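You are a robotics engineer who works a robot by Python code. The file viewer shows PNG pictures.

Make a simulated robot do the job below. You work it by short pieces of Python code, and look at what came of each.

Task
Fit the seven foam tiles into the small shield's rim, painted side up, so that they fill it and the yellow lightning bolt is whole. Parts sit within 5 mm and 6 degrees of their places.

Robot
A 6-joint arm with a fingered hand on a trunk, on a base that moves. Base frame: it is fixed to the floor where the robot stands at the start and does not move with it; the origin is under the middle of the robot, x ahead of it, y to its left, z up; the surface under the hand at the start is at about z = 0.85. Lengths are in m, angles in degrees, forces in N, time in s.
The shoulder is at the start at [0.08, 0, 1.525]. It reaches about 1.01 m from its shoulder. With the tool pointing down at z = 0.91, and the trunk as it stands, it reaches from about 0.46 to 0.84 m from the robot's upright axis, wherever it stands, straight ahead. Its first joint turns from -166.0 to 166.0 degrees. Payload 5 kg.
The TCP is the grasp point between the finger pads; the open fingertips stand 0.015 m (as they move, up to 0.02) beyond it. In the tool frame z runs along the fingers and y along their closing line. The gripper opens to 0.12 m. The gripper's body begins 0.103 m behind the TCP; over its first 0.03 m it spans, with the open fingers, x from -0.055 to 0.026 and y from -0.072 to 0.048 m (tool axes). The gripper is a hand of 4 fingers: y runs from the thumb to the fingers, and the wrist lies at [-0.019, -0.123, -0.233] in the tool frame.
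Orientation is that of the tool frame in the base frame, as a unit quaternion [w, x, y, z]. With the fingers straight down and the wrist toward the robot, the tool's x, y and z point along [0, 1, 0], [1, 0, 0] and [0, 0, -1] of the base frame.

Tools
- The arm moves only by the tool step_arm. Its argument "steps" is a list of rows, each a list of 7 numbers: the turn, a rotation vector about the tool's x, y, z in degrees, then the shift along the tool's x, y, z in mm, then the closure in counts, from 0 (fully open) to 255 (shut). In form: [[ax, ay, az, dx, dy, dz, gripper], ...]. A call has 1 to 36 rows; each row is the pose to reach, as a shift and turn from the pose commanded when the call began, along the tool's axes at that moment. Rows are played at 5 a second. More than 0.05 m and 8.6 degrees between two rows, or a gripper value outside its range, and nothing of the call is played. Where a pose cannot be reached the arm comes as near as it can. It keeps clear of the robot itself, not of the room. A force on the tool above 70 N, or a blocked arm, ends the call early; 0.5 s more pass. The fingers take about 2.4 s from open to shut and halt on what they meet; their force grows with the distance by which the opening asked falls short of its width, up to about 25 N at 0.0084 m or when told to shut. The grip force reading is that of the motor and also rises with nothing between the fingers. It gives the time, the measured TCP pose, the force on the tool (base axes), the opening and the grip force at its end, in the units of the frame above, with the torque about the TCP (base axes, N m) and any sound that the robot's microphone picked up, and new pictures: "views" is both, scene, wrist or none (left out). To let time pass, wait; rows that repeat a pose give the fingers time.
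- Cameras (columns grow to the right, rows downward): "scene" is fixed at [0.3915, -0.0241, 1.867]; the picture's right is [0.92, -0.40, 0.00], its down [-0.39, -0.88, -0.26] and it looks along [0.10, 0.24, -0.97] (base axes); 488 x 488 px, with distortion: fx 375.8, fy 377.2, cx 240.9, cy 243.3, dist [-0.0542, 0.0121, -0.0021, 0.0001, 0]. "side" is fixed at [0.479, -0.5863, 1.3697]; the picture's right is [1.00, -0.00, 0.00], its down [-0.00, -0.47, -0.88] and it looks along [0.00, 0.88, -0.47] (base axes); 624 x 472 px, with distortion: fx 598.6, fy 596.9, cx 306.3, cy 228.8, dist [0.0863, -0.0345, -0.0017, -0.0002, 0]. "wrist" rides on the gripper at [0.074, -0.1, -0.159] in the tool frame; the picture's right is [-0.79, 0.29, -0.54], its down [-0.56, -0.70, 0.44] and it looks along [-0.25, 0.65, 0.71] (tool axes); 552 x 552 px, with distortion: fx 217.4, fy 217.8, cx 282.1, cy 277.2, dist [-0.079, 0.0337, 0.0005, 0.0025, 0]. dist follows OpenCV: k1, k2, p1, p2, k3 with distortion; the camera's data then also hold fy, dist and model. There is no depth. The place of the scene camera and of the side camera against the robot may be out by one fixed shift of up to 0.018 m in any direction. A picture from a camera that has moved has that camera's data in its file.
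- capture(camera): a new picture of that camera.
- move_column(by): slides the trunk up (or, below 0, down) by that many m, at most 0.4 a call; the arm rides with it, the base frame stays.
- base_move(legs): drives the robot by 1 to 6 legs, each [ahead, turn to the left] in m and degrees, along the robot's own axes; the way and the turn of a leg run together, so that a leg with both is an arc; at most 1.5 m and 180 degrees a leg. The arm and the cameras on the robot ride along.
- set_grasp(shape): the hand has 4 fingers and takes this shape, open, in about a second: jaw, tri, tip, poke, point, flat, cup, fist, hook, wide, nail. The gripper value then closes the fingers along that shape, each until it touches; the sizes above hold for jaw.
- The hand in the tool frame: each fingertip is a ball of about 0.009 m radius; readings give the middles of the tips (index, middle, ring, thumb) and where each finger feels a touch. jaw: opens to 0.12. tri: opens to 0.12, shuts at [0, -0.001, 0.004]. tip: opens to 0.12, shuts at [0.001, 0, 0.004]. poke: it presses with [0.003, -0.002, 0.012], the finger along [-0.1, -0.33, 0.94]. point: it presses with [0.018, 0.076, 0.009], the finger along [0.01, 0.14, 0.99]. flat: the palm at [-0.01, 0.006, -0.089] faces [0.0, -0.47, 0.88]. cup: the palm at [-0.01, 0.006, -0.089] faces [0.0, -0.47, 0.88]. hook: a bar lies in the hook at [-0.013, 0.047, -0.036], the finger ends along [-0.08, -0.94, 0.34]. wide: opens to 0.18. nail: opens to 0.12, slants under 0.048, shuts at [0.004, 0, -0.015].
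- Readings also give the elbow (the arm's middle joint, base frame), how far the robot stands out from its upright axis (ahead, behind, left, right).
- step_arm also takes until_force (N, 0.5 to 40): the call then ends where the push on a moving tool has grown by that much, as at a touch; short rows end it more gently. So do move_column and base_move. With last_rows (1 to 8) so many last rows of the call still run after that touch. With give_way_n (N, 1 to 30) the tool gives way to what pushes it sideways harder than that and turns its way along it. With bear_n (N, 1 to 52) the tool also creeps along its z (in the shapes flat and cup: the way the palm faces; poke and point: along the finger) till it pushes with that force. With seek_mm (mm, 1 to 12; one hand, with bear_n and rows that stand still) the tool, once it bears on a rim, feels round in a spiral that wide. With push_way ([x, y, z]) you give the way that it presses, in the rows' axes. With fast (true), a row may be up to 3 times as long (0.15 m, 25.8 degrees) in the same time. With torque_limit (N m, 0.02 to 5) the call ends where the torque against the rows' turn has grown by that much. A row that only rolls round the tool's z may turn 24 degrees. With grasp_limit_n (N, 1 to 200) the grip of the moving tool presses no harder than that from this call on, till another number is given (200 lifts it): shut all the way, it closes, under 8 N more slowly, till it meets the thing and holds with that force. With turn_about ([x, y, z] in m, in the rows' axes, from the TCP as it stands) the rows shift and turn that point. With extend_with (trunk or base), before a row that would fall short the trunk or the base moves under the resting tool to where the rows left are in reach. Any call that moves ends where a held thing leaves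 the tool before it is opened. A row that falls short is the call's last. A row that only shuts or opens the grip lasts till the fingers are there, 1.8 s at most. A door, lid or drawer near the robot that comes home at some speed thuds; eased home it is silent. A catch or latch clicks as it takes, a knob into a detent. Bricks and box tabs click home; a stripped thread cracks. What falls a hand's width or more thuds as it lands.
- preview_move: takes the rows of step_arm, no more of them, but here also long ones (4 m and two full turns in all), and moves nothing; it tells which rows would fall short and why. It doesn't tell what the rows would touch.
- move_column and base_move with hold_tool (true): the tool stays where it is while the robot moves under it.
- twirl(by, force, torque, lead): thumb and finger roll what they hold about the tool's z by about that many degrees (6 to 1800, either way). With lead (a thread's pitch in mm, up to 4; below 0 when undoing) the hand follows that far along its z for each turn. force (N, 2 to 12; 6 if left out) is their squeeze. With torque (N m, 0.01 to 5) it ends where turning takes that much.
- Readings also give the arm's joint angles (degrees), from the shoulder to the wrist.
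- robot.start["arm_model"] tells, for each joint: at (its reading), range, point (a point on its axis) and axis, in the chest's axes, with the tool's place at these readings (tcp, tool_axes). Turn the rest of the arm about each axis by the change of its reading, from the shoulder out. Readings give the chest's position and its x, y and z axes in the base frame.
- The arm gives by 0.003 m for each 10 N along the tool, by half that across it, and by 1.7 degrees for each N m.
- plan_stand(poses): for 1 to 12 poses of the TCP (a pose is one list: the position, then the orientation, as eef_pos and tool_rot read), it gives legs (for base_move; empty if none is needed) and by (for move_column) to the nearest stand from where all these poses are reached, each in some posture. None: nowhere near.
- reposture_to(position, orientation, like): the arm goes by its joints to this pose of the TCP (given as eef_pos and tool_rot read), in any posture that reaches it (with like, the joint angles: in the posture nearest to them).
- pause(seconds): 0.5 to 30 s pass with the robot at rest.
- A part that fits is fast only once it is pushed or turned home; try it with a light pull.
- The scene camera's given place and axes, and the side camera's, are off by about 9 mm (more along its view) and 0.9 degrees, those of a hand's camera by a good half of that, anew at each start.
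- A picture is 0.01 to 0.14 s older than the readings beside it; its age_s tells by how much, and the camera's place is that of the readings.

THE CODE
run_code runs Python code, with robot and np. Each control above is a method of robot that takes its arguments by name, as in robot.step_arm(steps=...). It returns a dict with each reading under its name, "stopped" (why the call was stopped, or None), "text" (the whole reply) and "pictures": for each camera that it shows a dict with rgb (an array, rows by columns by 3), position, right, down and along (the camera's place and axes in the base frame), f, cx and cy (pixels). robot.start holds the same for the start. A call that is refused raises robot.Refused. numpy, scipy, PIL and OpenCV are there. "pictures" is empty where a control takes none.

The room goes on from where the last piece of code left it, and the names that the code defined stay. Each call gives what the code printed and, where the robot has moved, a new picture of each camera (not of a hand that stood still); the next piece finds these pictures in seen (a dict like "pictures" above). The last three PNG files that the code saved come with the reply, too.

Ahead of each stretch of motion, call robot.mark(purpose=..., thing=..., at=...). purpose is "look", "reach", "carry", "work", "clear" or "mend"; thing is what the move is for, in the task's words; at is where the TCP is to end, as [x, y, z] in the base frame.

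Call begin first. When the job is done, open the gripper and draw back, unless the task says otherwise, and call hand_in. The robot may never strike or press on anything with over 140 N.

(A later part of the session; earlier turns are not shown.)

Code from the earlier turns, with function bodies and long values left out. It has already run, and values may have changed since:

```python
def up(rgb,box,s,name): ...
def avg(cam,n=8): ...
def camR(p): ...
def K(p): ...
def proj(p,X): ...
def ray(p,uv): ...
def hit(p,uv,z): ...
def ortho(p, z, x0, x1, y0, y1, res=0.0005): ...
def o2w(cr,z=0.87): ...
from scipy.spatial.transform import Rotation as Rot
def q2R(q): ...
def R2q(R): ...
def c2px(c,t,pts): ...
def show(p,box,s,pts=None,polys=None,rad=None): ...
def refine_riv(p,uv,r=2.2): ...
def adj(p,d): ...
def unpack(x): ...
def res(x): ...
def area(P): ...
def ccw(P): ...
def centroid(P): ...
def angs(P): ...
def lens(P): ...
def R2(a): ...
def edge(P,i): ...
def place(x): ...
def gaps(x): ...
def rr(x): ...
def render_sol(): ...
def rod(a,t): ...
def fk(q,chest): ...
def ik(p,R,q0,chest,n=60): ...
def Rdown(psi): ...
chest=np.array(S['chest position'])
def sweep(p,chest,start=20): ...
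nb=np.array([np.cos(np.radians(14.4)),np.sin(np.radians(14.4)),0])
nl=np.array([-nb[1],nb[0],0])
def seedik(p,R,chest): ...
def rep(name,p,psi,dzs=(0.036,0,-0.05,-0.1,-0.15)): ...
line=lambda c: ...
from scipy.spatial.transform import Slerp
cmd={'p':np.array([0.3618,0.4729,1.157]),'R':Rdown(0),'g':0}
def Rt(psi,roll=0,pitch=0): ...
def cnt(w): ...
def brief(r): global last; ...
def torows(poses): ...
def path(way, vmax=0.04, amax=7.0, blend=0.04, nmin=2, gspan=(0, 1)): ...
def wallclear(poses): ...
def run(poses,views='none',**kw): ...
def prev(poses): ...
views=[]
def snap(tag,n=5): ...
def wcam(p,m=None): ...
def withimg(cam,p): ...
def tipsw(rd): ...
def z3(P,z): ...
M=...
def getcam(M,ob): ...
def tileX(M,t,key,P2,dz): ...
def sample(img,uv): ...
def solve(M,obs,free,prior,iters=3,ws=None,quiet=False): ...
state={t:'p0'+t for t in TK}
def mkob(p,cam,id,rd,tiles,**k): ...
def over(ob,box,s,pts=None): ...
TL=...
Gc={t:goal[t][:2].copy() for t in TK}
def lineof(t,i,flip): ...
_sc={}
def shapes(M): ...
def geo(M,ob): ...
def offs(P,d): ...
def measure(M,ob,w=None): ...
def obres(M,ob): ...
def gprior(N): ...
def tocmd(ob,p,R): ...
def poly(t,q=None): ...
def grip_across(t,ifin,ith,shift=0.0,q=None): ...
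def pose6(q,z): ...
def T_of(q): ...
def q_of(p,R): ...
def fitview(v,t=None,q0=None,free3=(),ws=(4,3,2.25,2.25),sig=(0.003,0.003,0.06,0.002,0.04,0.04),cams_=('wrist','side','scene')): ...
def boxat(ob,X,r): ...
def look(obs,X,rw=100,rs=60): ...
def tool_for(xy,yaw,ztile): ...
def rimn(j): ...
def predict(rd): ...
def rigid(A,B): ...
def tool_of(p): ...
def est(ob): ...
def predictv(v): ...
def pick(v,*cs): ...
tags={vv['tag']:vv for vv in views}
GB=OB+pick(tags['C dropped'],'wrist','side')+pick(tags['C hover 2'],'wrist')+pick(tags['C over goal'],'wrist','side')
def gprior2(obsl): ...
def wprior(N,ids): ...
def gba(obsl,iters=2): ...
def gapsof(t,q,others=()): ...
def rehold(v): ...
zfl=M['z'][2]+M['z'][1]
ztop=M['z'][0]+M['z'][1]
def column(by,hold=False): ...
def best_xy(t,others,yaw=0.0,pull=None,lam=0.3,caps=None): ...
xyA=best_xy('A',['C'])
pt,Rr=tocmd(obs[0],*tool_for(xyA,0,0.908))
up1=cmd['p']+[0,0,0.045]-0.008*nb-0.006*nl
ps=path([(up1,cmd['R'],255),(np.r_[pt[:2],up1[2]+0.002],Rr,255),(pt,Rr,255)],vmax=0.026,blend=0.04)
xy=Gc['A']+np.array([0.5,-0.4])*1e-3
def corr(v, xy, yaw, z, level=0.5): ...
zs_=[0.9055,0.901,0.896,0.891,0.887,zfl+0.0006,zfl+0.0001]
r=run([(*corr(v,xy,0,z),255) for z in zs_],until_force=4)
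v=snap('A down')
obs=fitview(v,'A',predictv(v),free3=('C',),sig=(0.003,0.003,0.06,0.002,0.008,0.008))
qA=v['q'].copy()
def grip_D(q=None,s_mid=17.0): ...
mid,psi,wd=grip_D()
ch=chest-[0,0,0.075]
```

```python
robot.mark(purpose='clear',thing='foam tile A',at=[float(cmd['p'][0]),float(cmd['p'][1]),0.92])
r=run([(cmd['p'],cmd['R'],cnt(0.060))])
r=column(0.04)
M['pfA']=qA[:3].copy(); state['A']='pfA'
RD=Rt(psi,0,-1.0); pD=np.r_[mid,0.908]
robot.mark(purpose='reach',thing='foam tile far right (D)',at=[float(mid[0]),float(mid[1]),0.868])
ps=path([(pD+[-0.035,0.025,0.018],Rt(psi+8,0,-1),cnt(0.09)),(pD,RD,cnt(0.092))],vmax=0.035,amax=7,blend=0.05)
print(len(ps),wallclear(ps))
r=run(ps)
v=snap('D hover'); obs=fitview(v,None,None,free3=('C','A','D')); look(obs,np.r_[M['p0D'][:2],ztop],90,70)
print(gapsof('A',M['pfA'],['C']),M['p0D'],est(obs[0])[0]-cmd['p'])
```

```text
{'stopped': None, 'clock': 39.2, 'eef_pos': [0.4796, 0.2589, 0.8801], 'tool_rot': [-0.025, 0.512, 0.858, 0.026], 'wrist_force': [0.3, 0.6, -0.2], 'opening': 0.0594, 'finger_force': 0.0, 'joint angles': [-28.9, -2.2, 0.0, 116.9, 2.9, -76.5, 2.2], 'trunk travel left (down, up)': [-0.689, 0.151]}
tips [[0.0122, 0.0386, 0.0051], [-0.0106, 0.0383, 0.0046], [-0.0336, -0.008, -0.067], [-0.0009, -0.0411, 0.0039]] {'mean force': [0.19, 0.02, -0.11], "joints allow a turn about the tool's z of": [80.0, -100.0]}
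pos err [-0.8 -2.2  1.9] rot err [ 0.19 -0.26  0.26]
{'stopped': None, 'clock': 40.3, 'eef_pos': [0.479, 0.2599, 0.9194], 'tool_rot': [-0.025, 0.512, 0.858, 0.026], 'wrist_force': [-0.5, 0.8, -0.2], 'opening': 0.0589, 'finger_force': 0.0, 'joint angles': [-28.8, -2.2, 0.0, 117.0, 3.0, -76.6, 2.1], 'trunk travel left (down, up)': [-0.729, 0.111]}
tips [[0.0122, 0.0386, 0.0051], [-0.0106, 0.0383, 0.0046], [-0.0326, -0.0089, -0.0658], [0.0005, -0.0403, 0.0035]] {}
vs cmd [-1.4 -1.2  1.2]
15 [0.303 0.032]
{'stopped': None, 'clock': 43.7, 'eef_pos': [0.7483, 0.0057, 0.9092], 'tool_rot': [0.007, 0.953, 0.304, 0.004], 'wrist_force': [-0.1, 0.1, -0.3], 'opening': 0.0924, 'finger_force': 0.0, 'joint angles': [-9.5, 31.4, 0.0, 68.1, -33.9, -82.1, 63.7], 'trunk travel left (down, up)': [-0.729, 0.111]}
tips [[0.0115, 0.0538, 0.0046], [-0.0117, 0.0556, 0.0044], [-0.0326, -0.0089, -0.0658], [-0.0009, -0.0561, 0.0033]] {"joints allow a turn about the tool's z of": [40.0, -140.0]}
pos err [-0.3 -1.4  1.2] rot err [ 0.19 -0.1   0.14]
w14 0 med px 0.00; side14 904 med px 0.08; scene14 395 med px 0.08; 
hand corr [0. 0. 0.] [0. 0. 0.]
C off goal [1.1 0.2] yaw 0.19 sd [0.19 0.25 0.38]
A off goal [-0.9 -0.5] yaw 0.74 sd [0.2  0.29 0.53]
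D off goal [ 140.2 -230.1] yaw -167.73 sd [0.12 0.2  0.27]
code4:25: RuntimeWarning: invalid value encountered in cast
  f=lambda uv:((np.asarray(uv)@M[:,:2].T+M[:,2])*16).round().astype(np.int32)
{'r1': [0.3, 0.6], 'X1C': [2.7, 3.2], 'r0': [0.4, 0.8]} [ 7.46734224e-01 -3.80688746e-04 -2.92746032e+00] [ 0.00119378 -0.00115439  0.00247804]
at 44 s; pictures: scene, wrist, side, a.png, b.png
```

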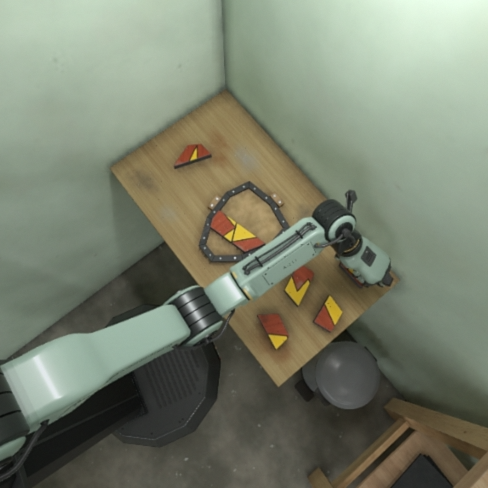

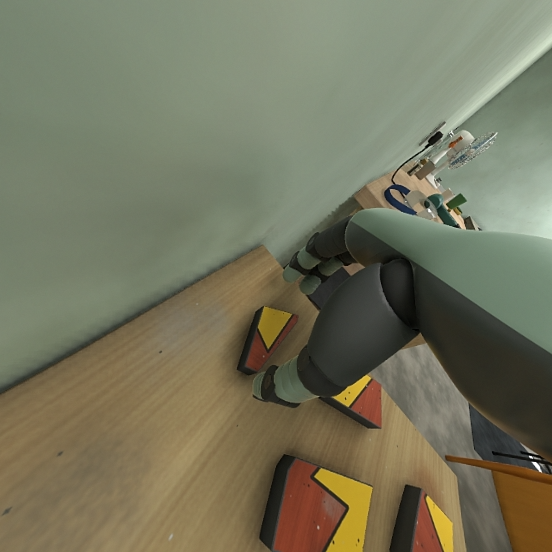

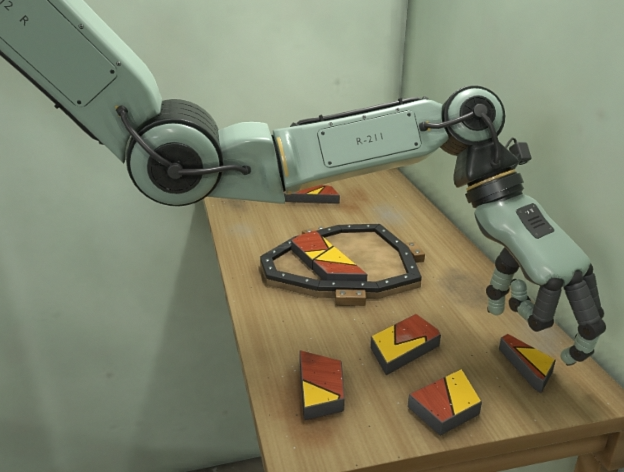

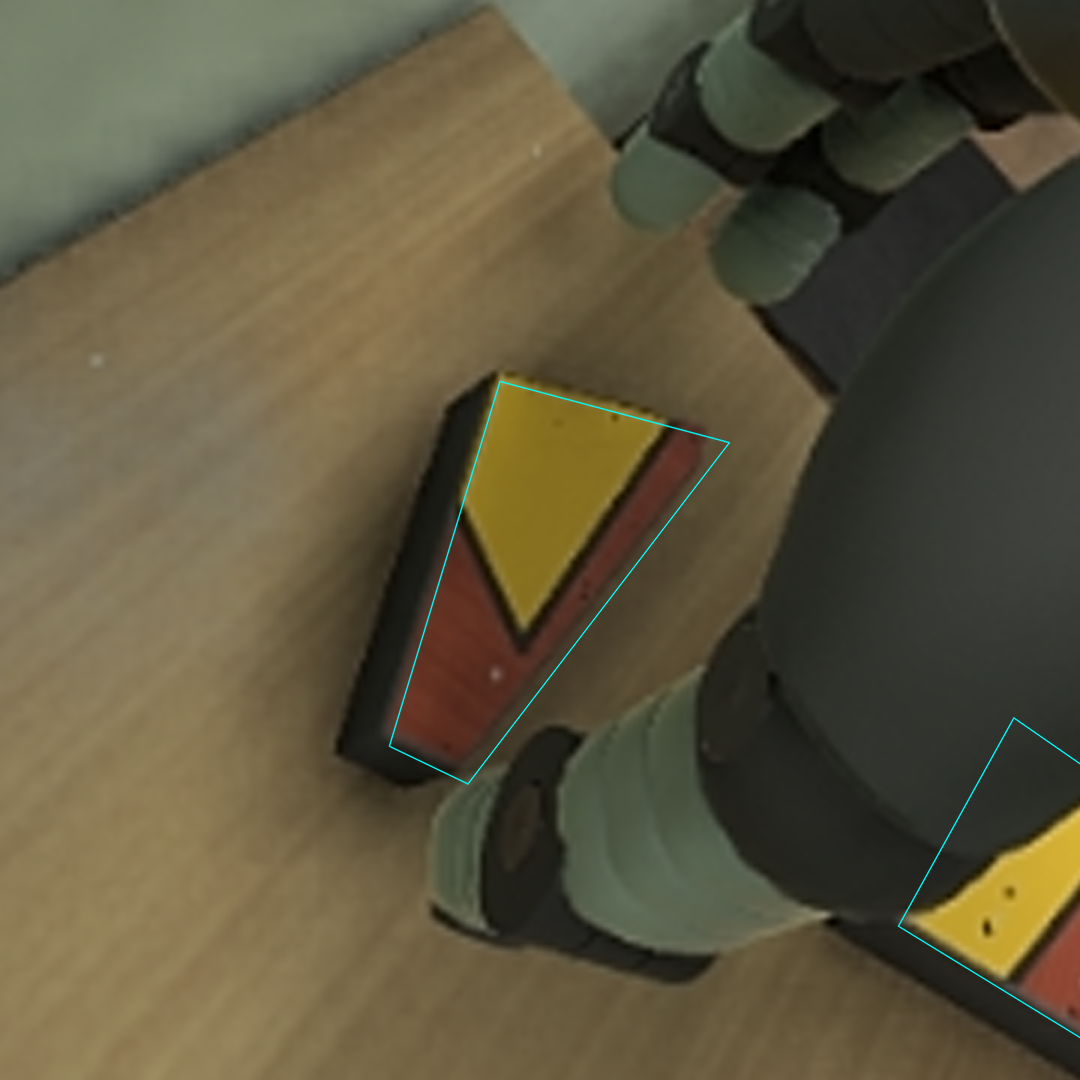

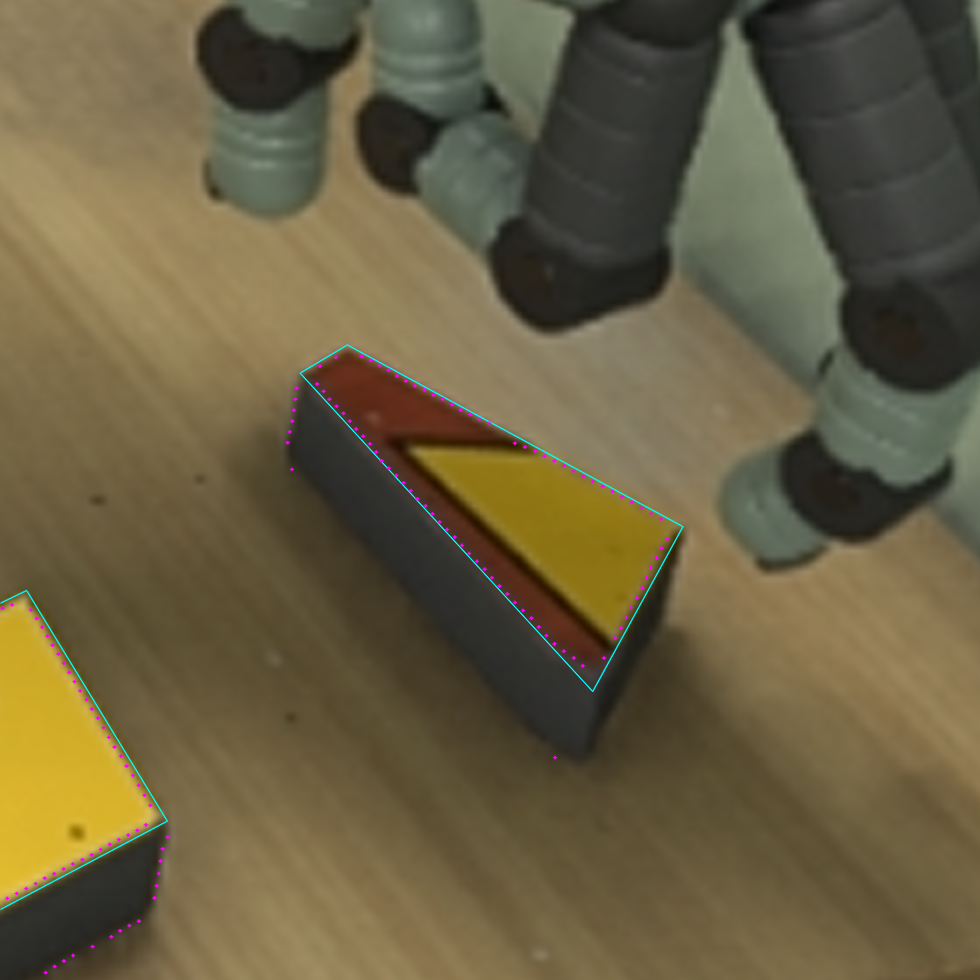

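```python
TL['D']=['r6','r7','-X3','+L3','r5']; TL['B']=['r2','r3','r4','-L1','r1']; _sc.clear()
print(lens(shapes(M)['D']),lens(shapes(M)['B']))
_measure1=measure
def measure(M,ob,w=None):
    if ob['cam']=='wrist':
        cam=getcam(M,ob); G=geo(M,ob)
        for t in list(ob['tiles']):
            d=G[t+'t']-cam['position']; c=d@cam['along']/np.linalg.norm(d,axis=1)
            if c.min()<0.3: ob['tiles'].pop(t)
    _measure1(M,ob,w)
def grip_D(q=None,s_mid=17.0):
    P=poly('D',q); a,b,d,n=edge(P,2); a3,b3,d3,n3=edge(P,4); rb=0.0075
    th=(a3+b3)/2+rb*n3; fm=b-d*s_mid*1e-3+rb*n
    y=(fm-th)/np.linalg.norm(fm-th); x=np.array([-y[1],y[0]])
    out=[]
    for xo in(0.0107,-0.0112):
        o=th+xo*x; L=((a+rb*n-o)@n)/(y@n); c=o+L*y-rb*n; out.append((L,(b-c)@d))
    print('finger reach, s',(np.array(out)*1e3).round(1).tolist(),'angles',np.degrees(np.arccos([y@n,-y@n3])).round(1))
    Lm=max(o[0] for o in out); mid=th+y*Lm/2
    return mid,np.degrees(np.arctan2(y[1],y[0])),Lm-2*rb
obs=fitview(v,None,None,free3=('C','A','D')); 
GB2=GB+pick(v,'wrist','side')+pick(tags.get('A hover') or [x for x in views if x['tag']=='A hover'][0],'wrist','side')+pick([x for x in views if x['tag']=='A over goal'][0],'wrist')
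gba(GB2)
look(obs,np.r_[M['p0D'][:2],ztop],90,70)
print(M['p0D'],est(obs[0])[0]-cmd['p'],gapsof('A',M['pfA'],['C']))
```

```text
[0.07649963 0.00921604 0.04788687 0.06655463 0.01416508] [0.03895792 0.07278983 0.0060881  0.1155759  0.04616464]
w14 608 med px 0.09; side14 898 med px 0.07; scene14 394 med px 0.08; 
hand corr [-2.  -0.5 -1.6] [-0.08  0.09  0.09]
C off goal [1.1 0.2] yaw 0.19 sd [0.19 0.25 0.38]
A off goal [-0.9 -0.5] yaw 0.74 sd [0.2  0.29 0.53]
D off goal [ 140.3 -230.1] yaw -167.83 sd [0.08 0.12 0.15]
scene0 487 med px 0.08; side0 1021 med px 0.07; wrist0 362 med px 0.10; wrist1 381 med px 0.09; side1 0 med px 0.00; w4 772 med px 0.09; side4 1030 med px 0.07; w5 440 med px 0.10; w8 1358 med px 0.09; side8 849 med px 0.07; w14 609 med px 0.08; side14 889 med px 0.07; w10 427 med px 0.08; side10 1011 med px 0.07; w12 1038 med px 0.08; 
t 23.988391160964966
scene [-0.0105 -0.0192 -0.0014 -0.0036 -0.0103 -0.0104] [0.0024 0.0021 0.0015 0.002  0.0023 0.0016]
side [-0.0086 -0.0131 -0.0041 -0.0002 -0.0033  0.0065] [0.0015 0.0014 0.0008 0.0003 0.0004 0.0015]
mount [-0.0032  0.0017  0.0036  0.0026  0.0013  0.003 ] [0.0006 0.0006 0.0007 0.0011 0.0011 0.0013]
z [0.852  0.0199 0.8641 0.871  0.018  0.001 ] [0.0007 0.0001 0.0007 0.0007 0.0001 0.0001]
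gaps [0.81 0.93] [0.15 0.07] [ 28.25  28.31  28.4  142.34  96.22 132.51] [ 0.1  -0.03  0.   -0.    0.01  0.03 -0.05  0.03 -0.05 -0.03  0.07 -0.08
  0.02  0.   -0.04]
[83.3 73.2 39.8 73.1 83.4 59.  77.2 77.3 59. ] [152.9 159.  127.2 127.1 158.9 152.9 111.6 158.9 111.5]
wrist0 [-1.3 -0.4  0.4] [-0.07  0.05 -0.04] | wrist1 [-0.4  0.2 -0.2] [-0.03 -0.02 -0.06] | w4 [-0.4  0.1 -0.6] [ 0.07 -0.01 -0.  ] | w5 [ 1.1 -0.3 -0.4] [ 0.   -0.09 -0.03] | w8 [0.5 0.4 1.4] [ 0.01 -0.01  0.  ] | w14 [-1.  -0.3 -1.2] [-0.05  0.11  0.07] | w10 [-0.1  1.7 -0.4] [ 0.1   0.04 -0.  ] | w12 [ 0.6 -0.2  0.4] [0.01 0.04 0.06] | 
[ 7.48037523e-01 -7.43176384e-04 -2.93090494e+00] [ 0.00017841 -0.00141521  0.001291  ] {'r1': [0.3, 0.7], 'X1C': [2.2, 2.7], 'r0': [0.4, 0.8]}
at 44 s; pictures: a.png, b.png
```

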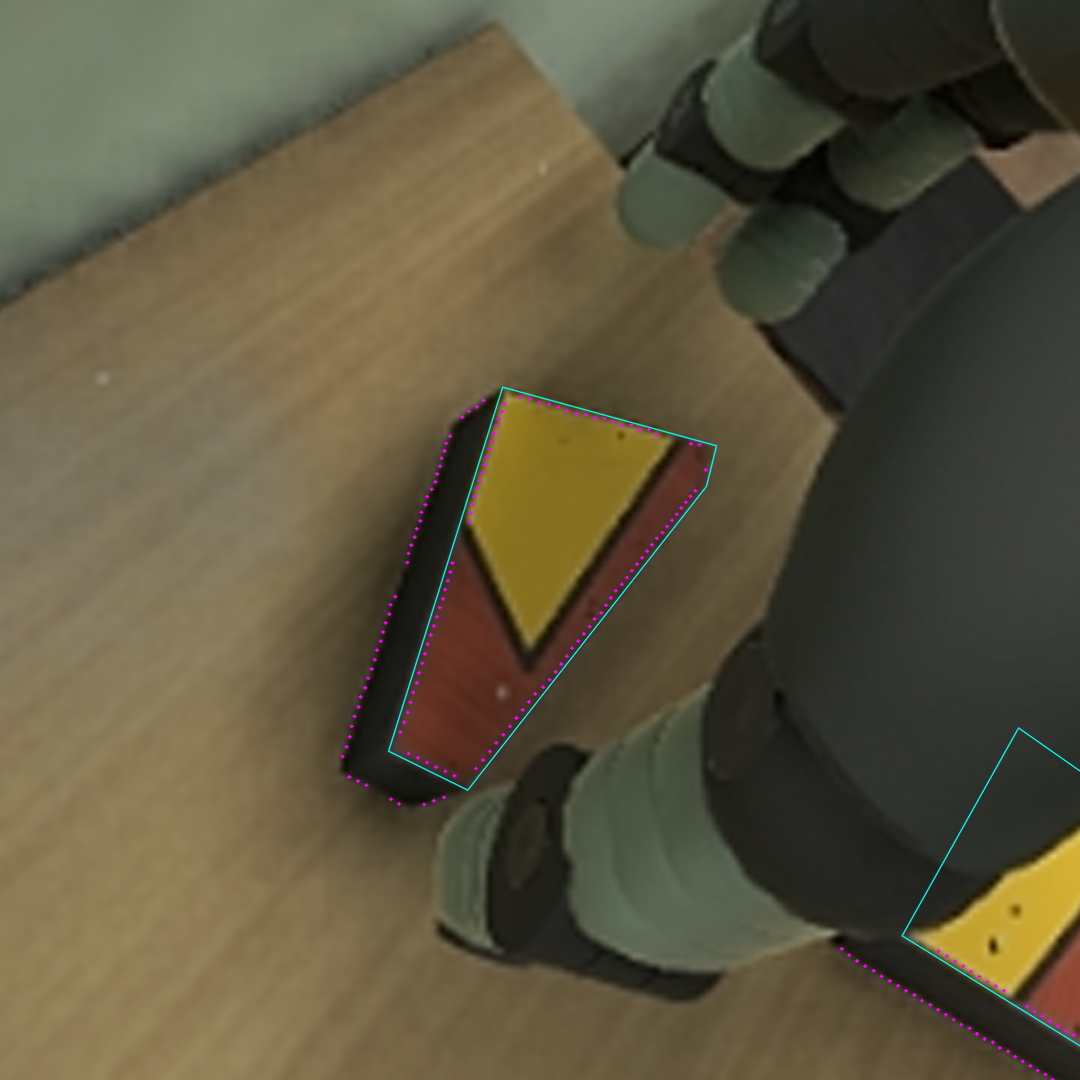

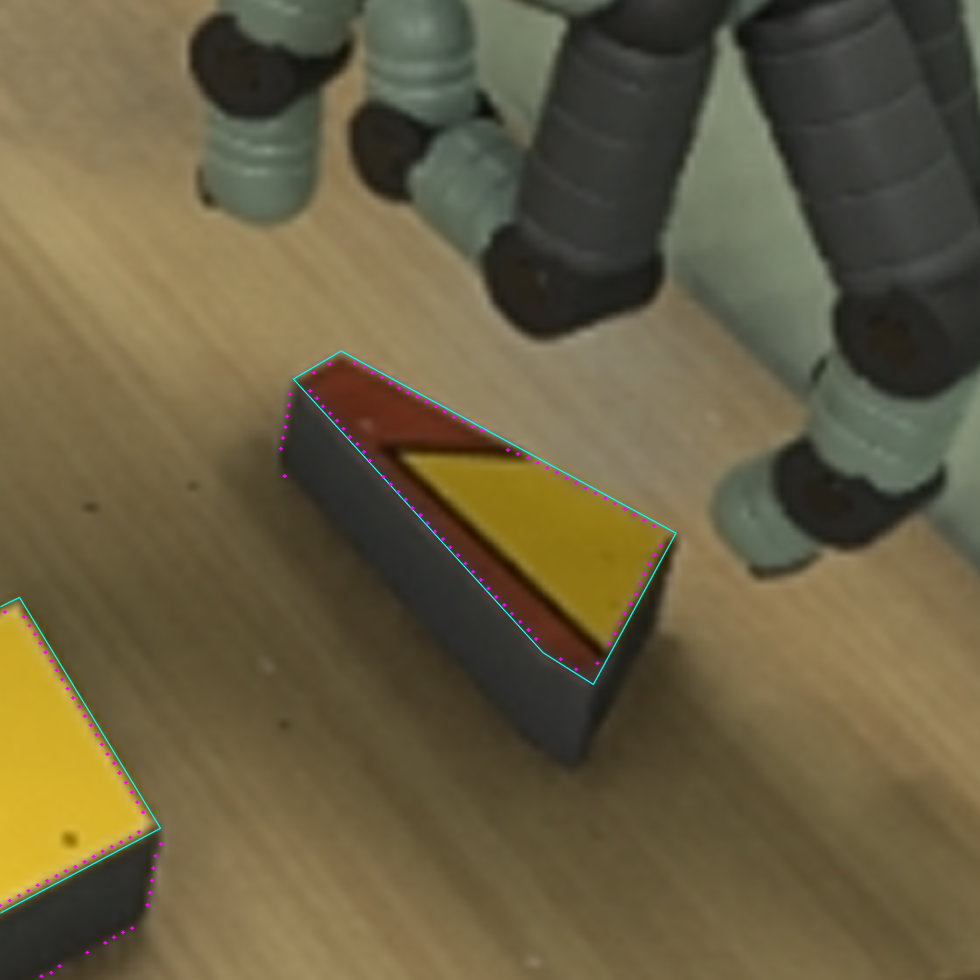

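```python
mid,psi,wd=grip_D(s_mid=17.5); RD=Rt(psi,0,-0.8)
pt,Rr=tocmd(obs[0],np.r_[mid,ztop-0.0037]+0.0007*RD[:,1],RD)
ps=path([(pt+[0,0,0.02],Rr,cnt(0.090)),(pt,Rr,cnt(0.086))],vmax=0.015,blend=0.01)
r=run(ps)
if not r['stopped']:
    r=run([(pt,Rr,255)]*2,grasp_limit_n=5)
    v=snap('D gripped'); qq=pose6(M['p0D'],ztop); state.pop('D')
    obs=fitview(v,'D',qq,ws=(6,5,4,3,2.25,2.25),sig=(0.004,0.004,0.15,0.0005,0.01,0.01)); look(obs,np.r_[qq[:2],ztop],70,50)
```

```text
finger reach, s [[82.6, 6.1], [90.4, 29.4]] angles [19.7  2.6]
{'stopped': None, 'clock': 45.1, 'eef_pos': [0.7501, 0.0057, 0.867], 'tool_rot': [0.008, 0.954, 0.3, 0.004], 'wrist_force': [-1.1, -0.5, 0.3], 'opening': 0.088, 'finger_force': 0.1, 'joint angles': [-9.6, 31.7, 0.0, 60.6, -34.8, -76.5, 68.3], 'trunk travel left (down, up)': [-0.729, 0.111]}
tips [[0.0115, 0.0516, 0.0051], [-0.0122, 0.0519, 0.0048], [-0.0326, -0.0086, -0.0657], [-0.0002, -0.0527, 0.0035]] {"joints allow a turn about the tool's z of": [30.0, -130.0]}
pos err [ 0.6 -1.6  0.1] rot err [-0.   -0.27  0.24]
{'stopped': None, 'clock': 46.6, 'eef_pos': [0.7501, 0.0056, 0.867], 'tool_rot': [0.008, 0.954, 0.3, 0.004], 'wrist_force': [0.0, 0.0, 0.3], 'opening': 0.0711, 'finger_force': 1.9, 'joint angles': [-9.6, 31.7, 0.0, 60.6, -34.8, -76.5, 68.3], 'trunk travel left (down, up)': [-0.729, 0.111]}
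tips [[0.011, 0.0355, 0.0051], [-0.0104, 0.0464, 0.0052], [-0.0326, -0.0086, -0.0657], [-0.0004, -0.0501, 0.0034]] {'mean force': [0.1, -0.1, -0.22], 'touch': [[0.0085, 0.0277, 0.0052], None, None, [0.001, -0.0413, 0.0034]], "joints allow a turn about the tool's z of": [30.0, -130.0]}
pos err [ 0.6 -1.7  0.1] rot err [-0.   -0.27  0.24]
w15 567 med px 0.10; side15 800 med px 0.07; scene15 395 med px 0.09; 
hand corr [-0.2 -0.6 -0.2] [-0.   -0.02  0.06]
D xy [7.471e-01 2.000e-04] yaw -168.23 z 0.8716 tilt [-0.   -0.32] sd [0.12 0.17 0.23 0.18 0.32 0.41]
 in hand [-5.1  3.4 -4. ] [  -0.     1.1 -156.7]
 tips in tile frame [[-27.5, 23.3, -8.7], [-12.2, 41.7, -8.6], [16.8, -50.9, -8.1]]
at 47 s; pictures: scene, wrist, side, a.png, b.png
```

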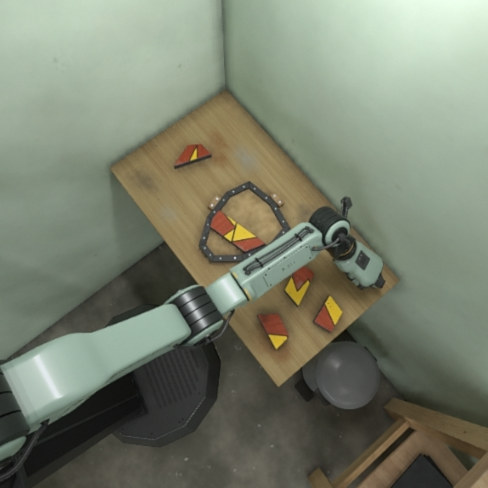

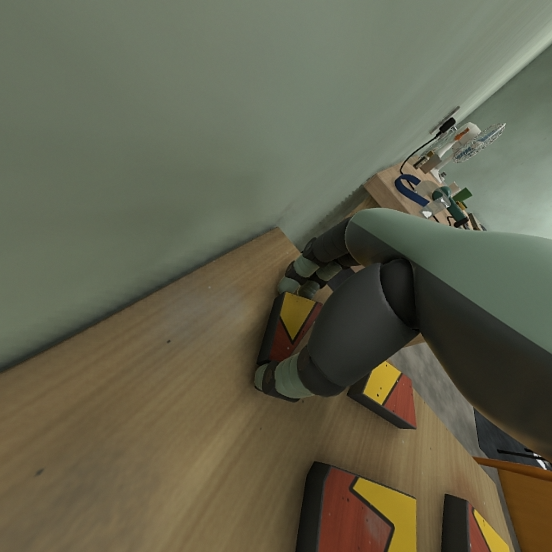

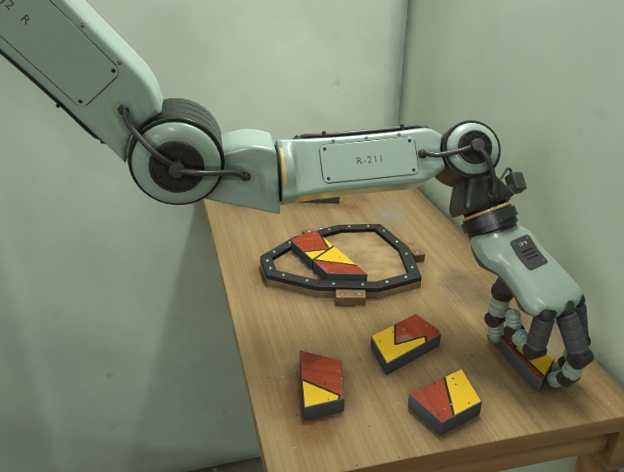

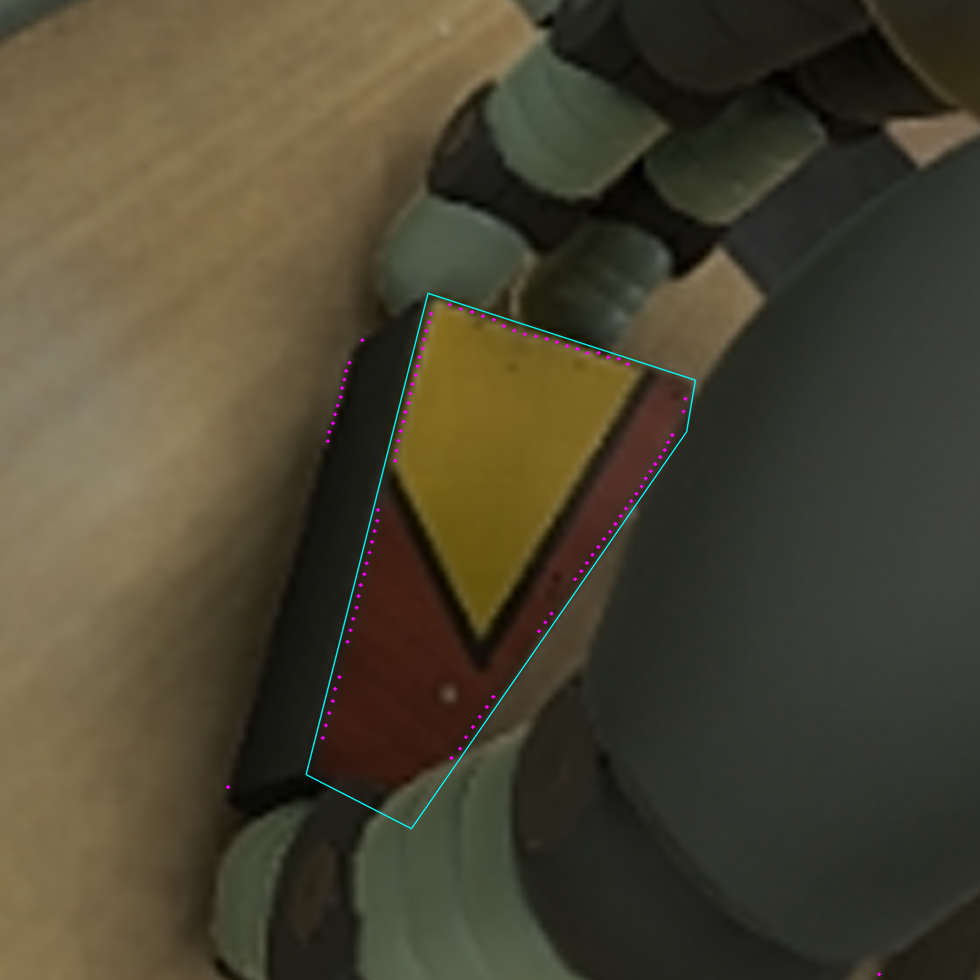

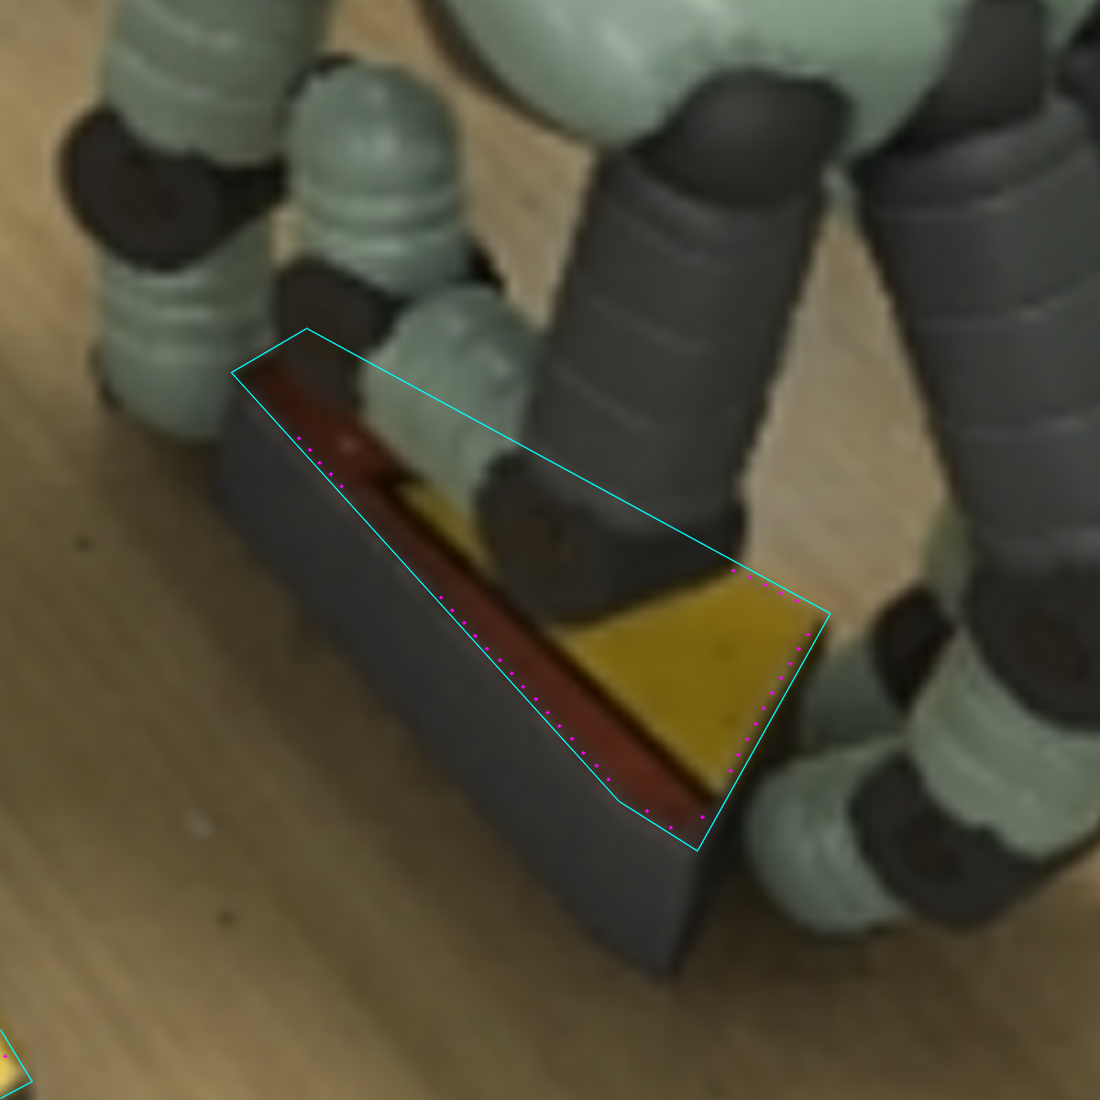

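```python
r=robot.pause(seconds=0.6); brief(r)
v=snap('D gripped b'); obs=fitview(v,'D',v['q'] if 'q' in v else views[-2]['q'],sig=(0.004,0.004,0.15,0.0005,0.01,0.01)); look(obs,np.r_[qq[:2],ztop],70,50)
```

```text
{'stopped': None, 'clock': 47.2, 'eef_pos': [0.7501, 0.0056, 0.867], 'tool_rot': [0.008, 0.954, 0.3, 0.004], 'wrist_force': [-0.7, -0.1, 0.2], 'opening': 0.0681, 'finger_force': 4.5, 'joint angles': [-9.6, 31.7, 0.0, 60.6, -34.8, -76.5, 68.3], 'trunk travel left (down, up)': [-0.729, 0.111]}
tips [[0.0116, 0.0345, 0.0055], [-0.0117, 0.0443, 0.0045], [-0.0331, -0.0084, -0.069], [0.0005, -0.0476, 0.0036]] {'mean force': [-0.22, 0.05, 0.16], 'touch': [[0.0093, 0.029, 0.0044], [-0.0141, 0.0366, 0.0042], None, [0.0004, -0.0395, 0.0037]]}
w16 562 med px 0.11; side16 804 med px 0.07; scene16 397 med px 0.08; 
hand corr [-0.1 -0.6 -0.1] [ 0.01 -0.01  0.07]
D xy [ 7.472e-01 -3.000e-04] yaw -168.02 z 0.8720 tilt [-0.08 -0.75] sd [0.13 0.17 0.24 0.17 0.3  0.4 ]
 in hand [-5.3  3.9 -4.4] [  -0.5    0.7 -156.9]
 tips in tile frame [[-27.5, 21.6, -9.8], [-9.9, 39.8, -8.5], [14.8, -49.6, -8.4]]
at 47 s; pictures: scene, wrist, side, a.png, b.png
```

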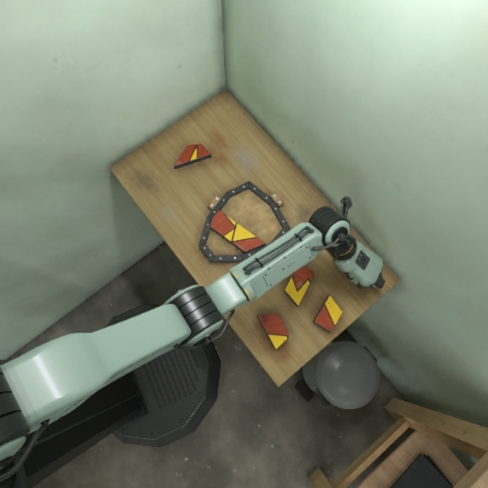

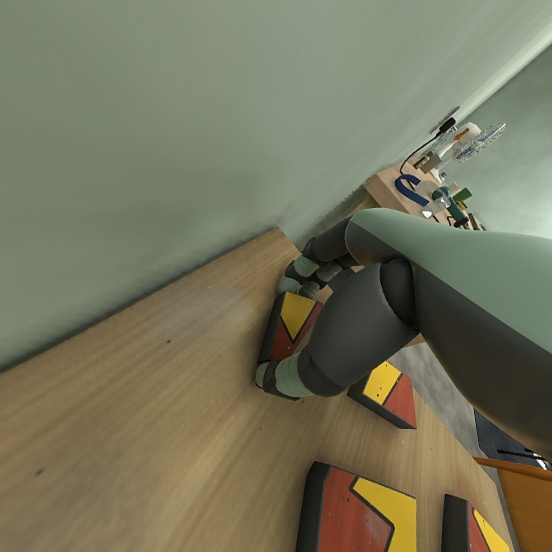

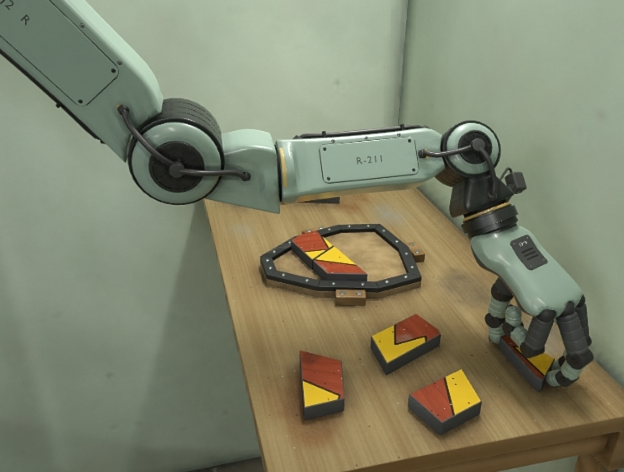

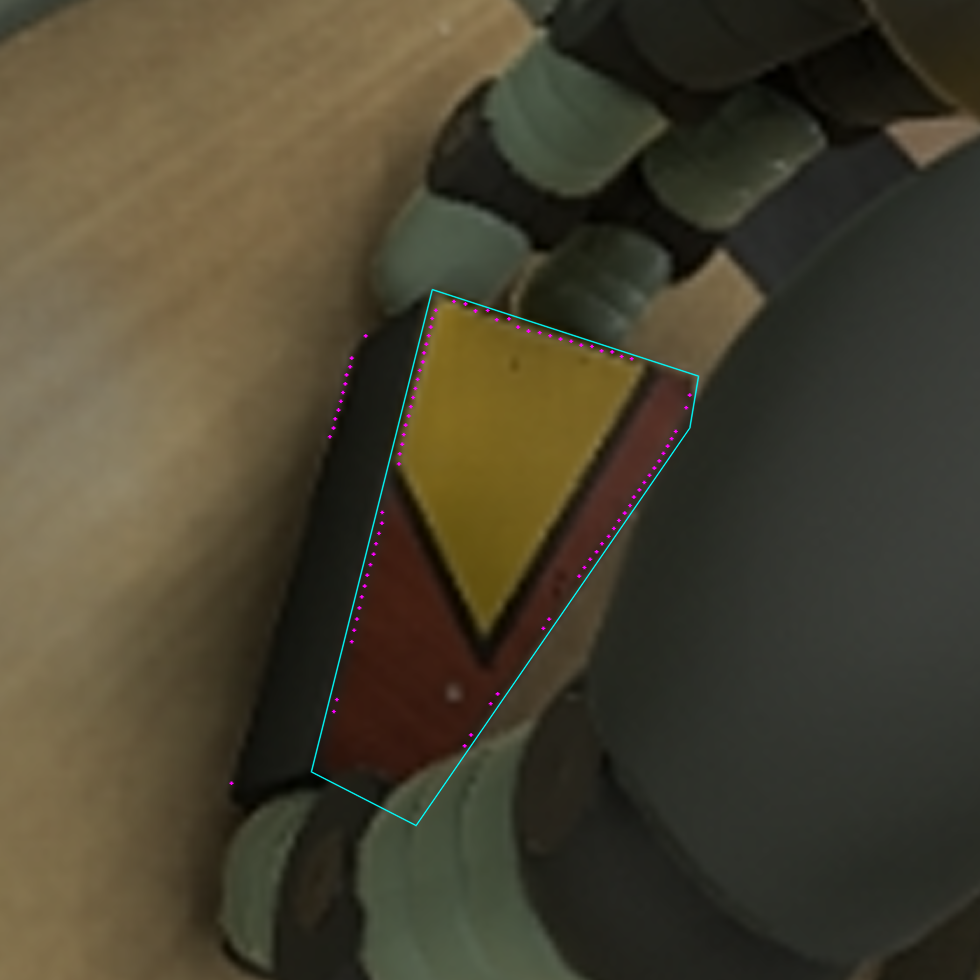

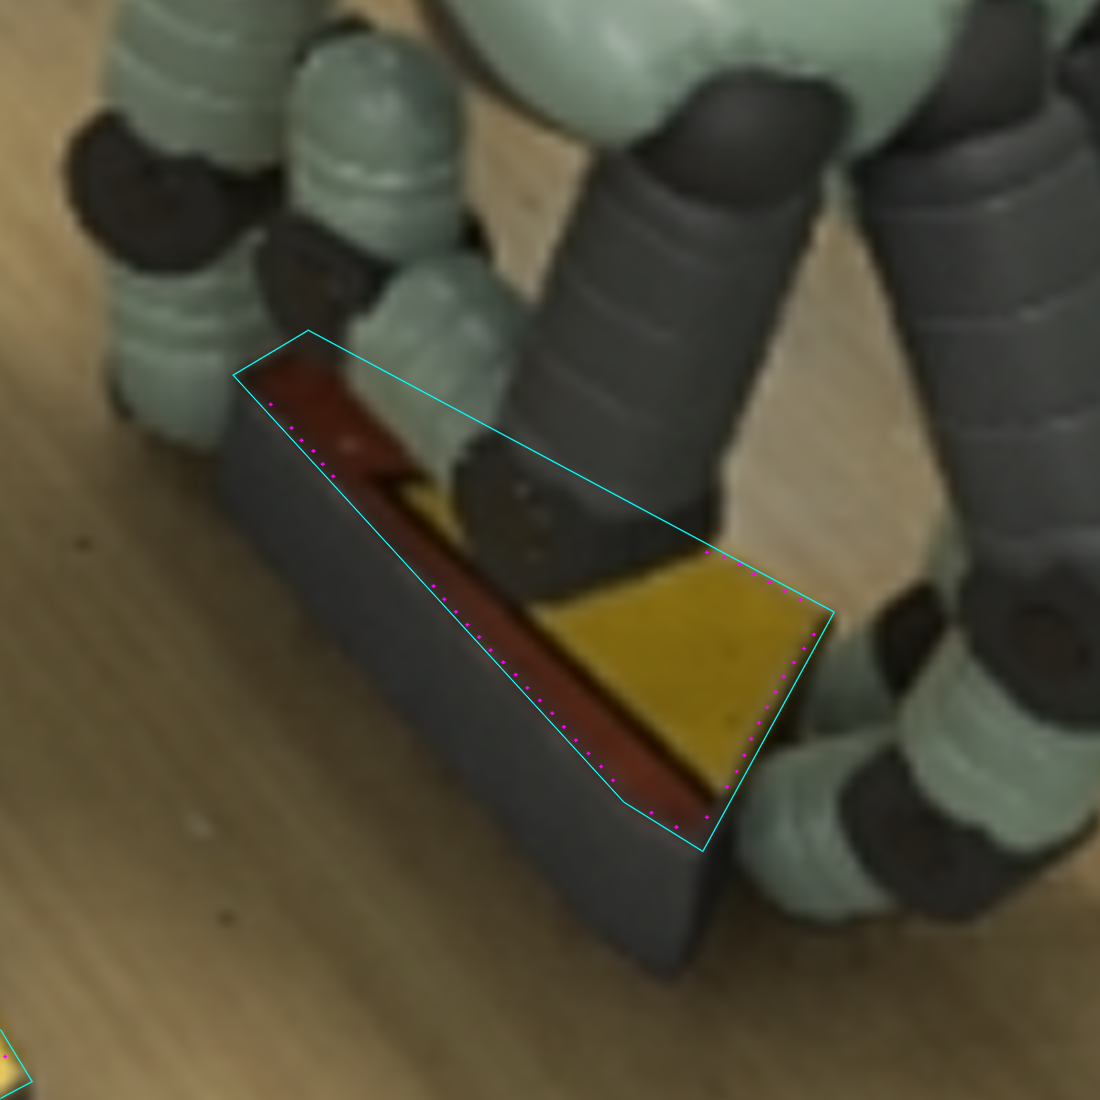

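```python
xyD=Gc['D']-0.0012*rimn(6)-0.0009*rimn(5); print(gapsof('D',np.r_[xyD,0]))
pt,Rr=tocmd(obs[0],*tool_for(xyD,0,0.8955))
robot.mark(purpose='carry',thing='foam tile D into the shield rim',at=[float(x) for x in tool_for(Gc['D'],0,zfl+0.005)[0]])
rz=lambda a:Rot.from_rotvec([0,0,np.radians(a)]).as_matrix()
sl=Slerp([0,1],Rot.from_matrix([cmd['R'],Rr])); f=lambda s:sl(s).as_matrix()
print(np.degrees(Rot.from_matrix(Rr@cmd['R'].T).as_rotvec()))
p0=cmd['p'].copy()
ps=path([(p0+[-0.004,0.002,0.022],f(0.01),255),(p0+[-0.03,0.02,0.04],f(0.12),255),(np.r_[pt[:2]+[0.004,-0.012],p0[2]+0.04],f(0.93),255),(pt,Rr,255)],vmax=0.018,amax=7.5,blend=0.025)
print(len(ps),wallclear(ps)); prev(ps)
r=run(ps)
if not r['stopped']:
    v=snap('D over goal'); obs=fitview(v,'D',predictv(v),sig=(0.003,0.003,0.06,0.002,0.015,0.015)); look(obs,np.r_[Gc['D'],0.885],110,70)
    print('off goal',((v['q'][:2]-Gc['D'])*1e3).round(1),gapsof('D',v['q']))
```

```text
{'r6': [2.3, 2.3], 'r7': [1.9, 1.9], 'r5': [2.2, 2.2]}
[ -1.0901859    0.23621893 168.01343629]
26 [0.349 0.031]
every row is in reach
fingertips at the last pose, as now bent (base frame): [[0.577, 0.253, 0.888], [0.594, 0.27, 0.889], [0.634, 0.228, 0.963], [0.619, 0.18, 0.888]]
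{'stopped': None, 'clock': 52.9, 'eef_pos': [0.5992, 0.2248, 0.8922], 'tool_rot': [0.005, -0.197, 0.98, 0.004], 'wrist_force': [0.5, -1.1, -0.6], 'opening': 0.0677, 'finger_force': 5.1, 'joint angles': [-11.2, 32.6, 0.0, 63.6, 37.5, -101.2, -95.8], 'trunk travel left (down, up)': [-0.729, 0.111]}
tips [[0.0119, 0.0343, 0.0048], [-0.011, 0.0424, 0.0047], [-0.0332, -0.0068, -0.0759], [0.0012, -0.0483, 0.0033]] {'touch': [[0.009, 0.0287, 0.005], [-0.0143, 0.0365, 0.0043], None, [0.0017, -0.0401, 0.0035]], "joints allow a turn about the tool's z of": [210.0, -50.0]}
pos err [-2.4 -1.4  1.7] rot err [-0.01 -0.03  0.03]
w17 696 med px 0.13; side17 754 med px 0.07; scene17 352 med px 0.08; 
hand corr [-0.8 -0.7 -0.2] [-0.13 -0.15 -0.19]
D xy [0.6026 0.2285] yaw -1.00 z 0.8969 tilt [-0.18 -0.08] sd [0.18 0.41 0.25 0.41 0.36 0.52]
 in hand [-5.2  3.9 -3.8] [  -1.1    0.9 -156.5]
 tips in tile frame [[-27.7, 21.1, -8.6], [-10.0, 37.7, -8.1], [15.0, -50.3, -7.6]]
off goal [-4.  -1.2] {'r6': [5.5, 4.2], 'r7': [4.4, 4.2], 'r5': [1.7, 1.4]}
at 53 s; pictures: scene, wrist, side, a.png, b.png
```

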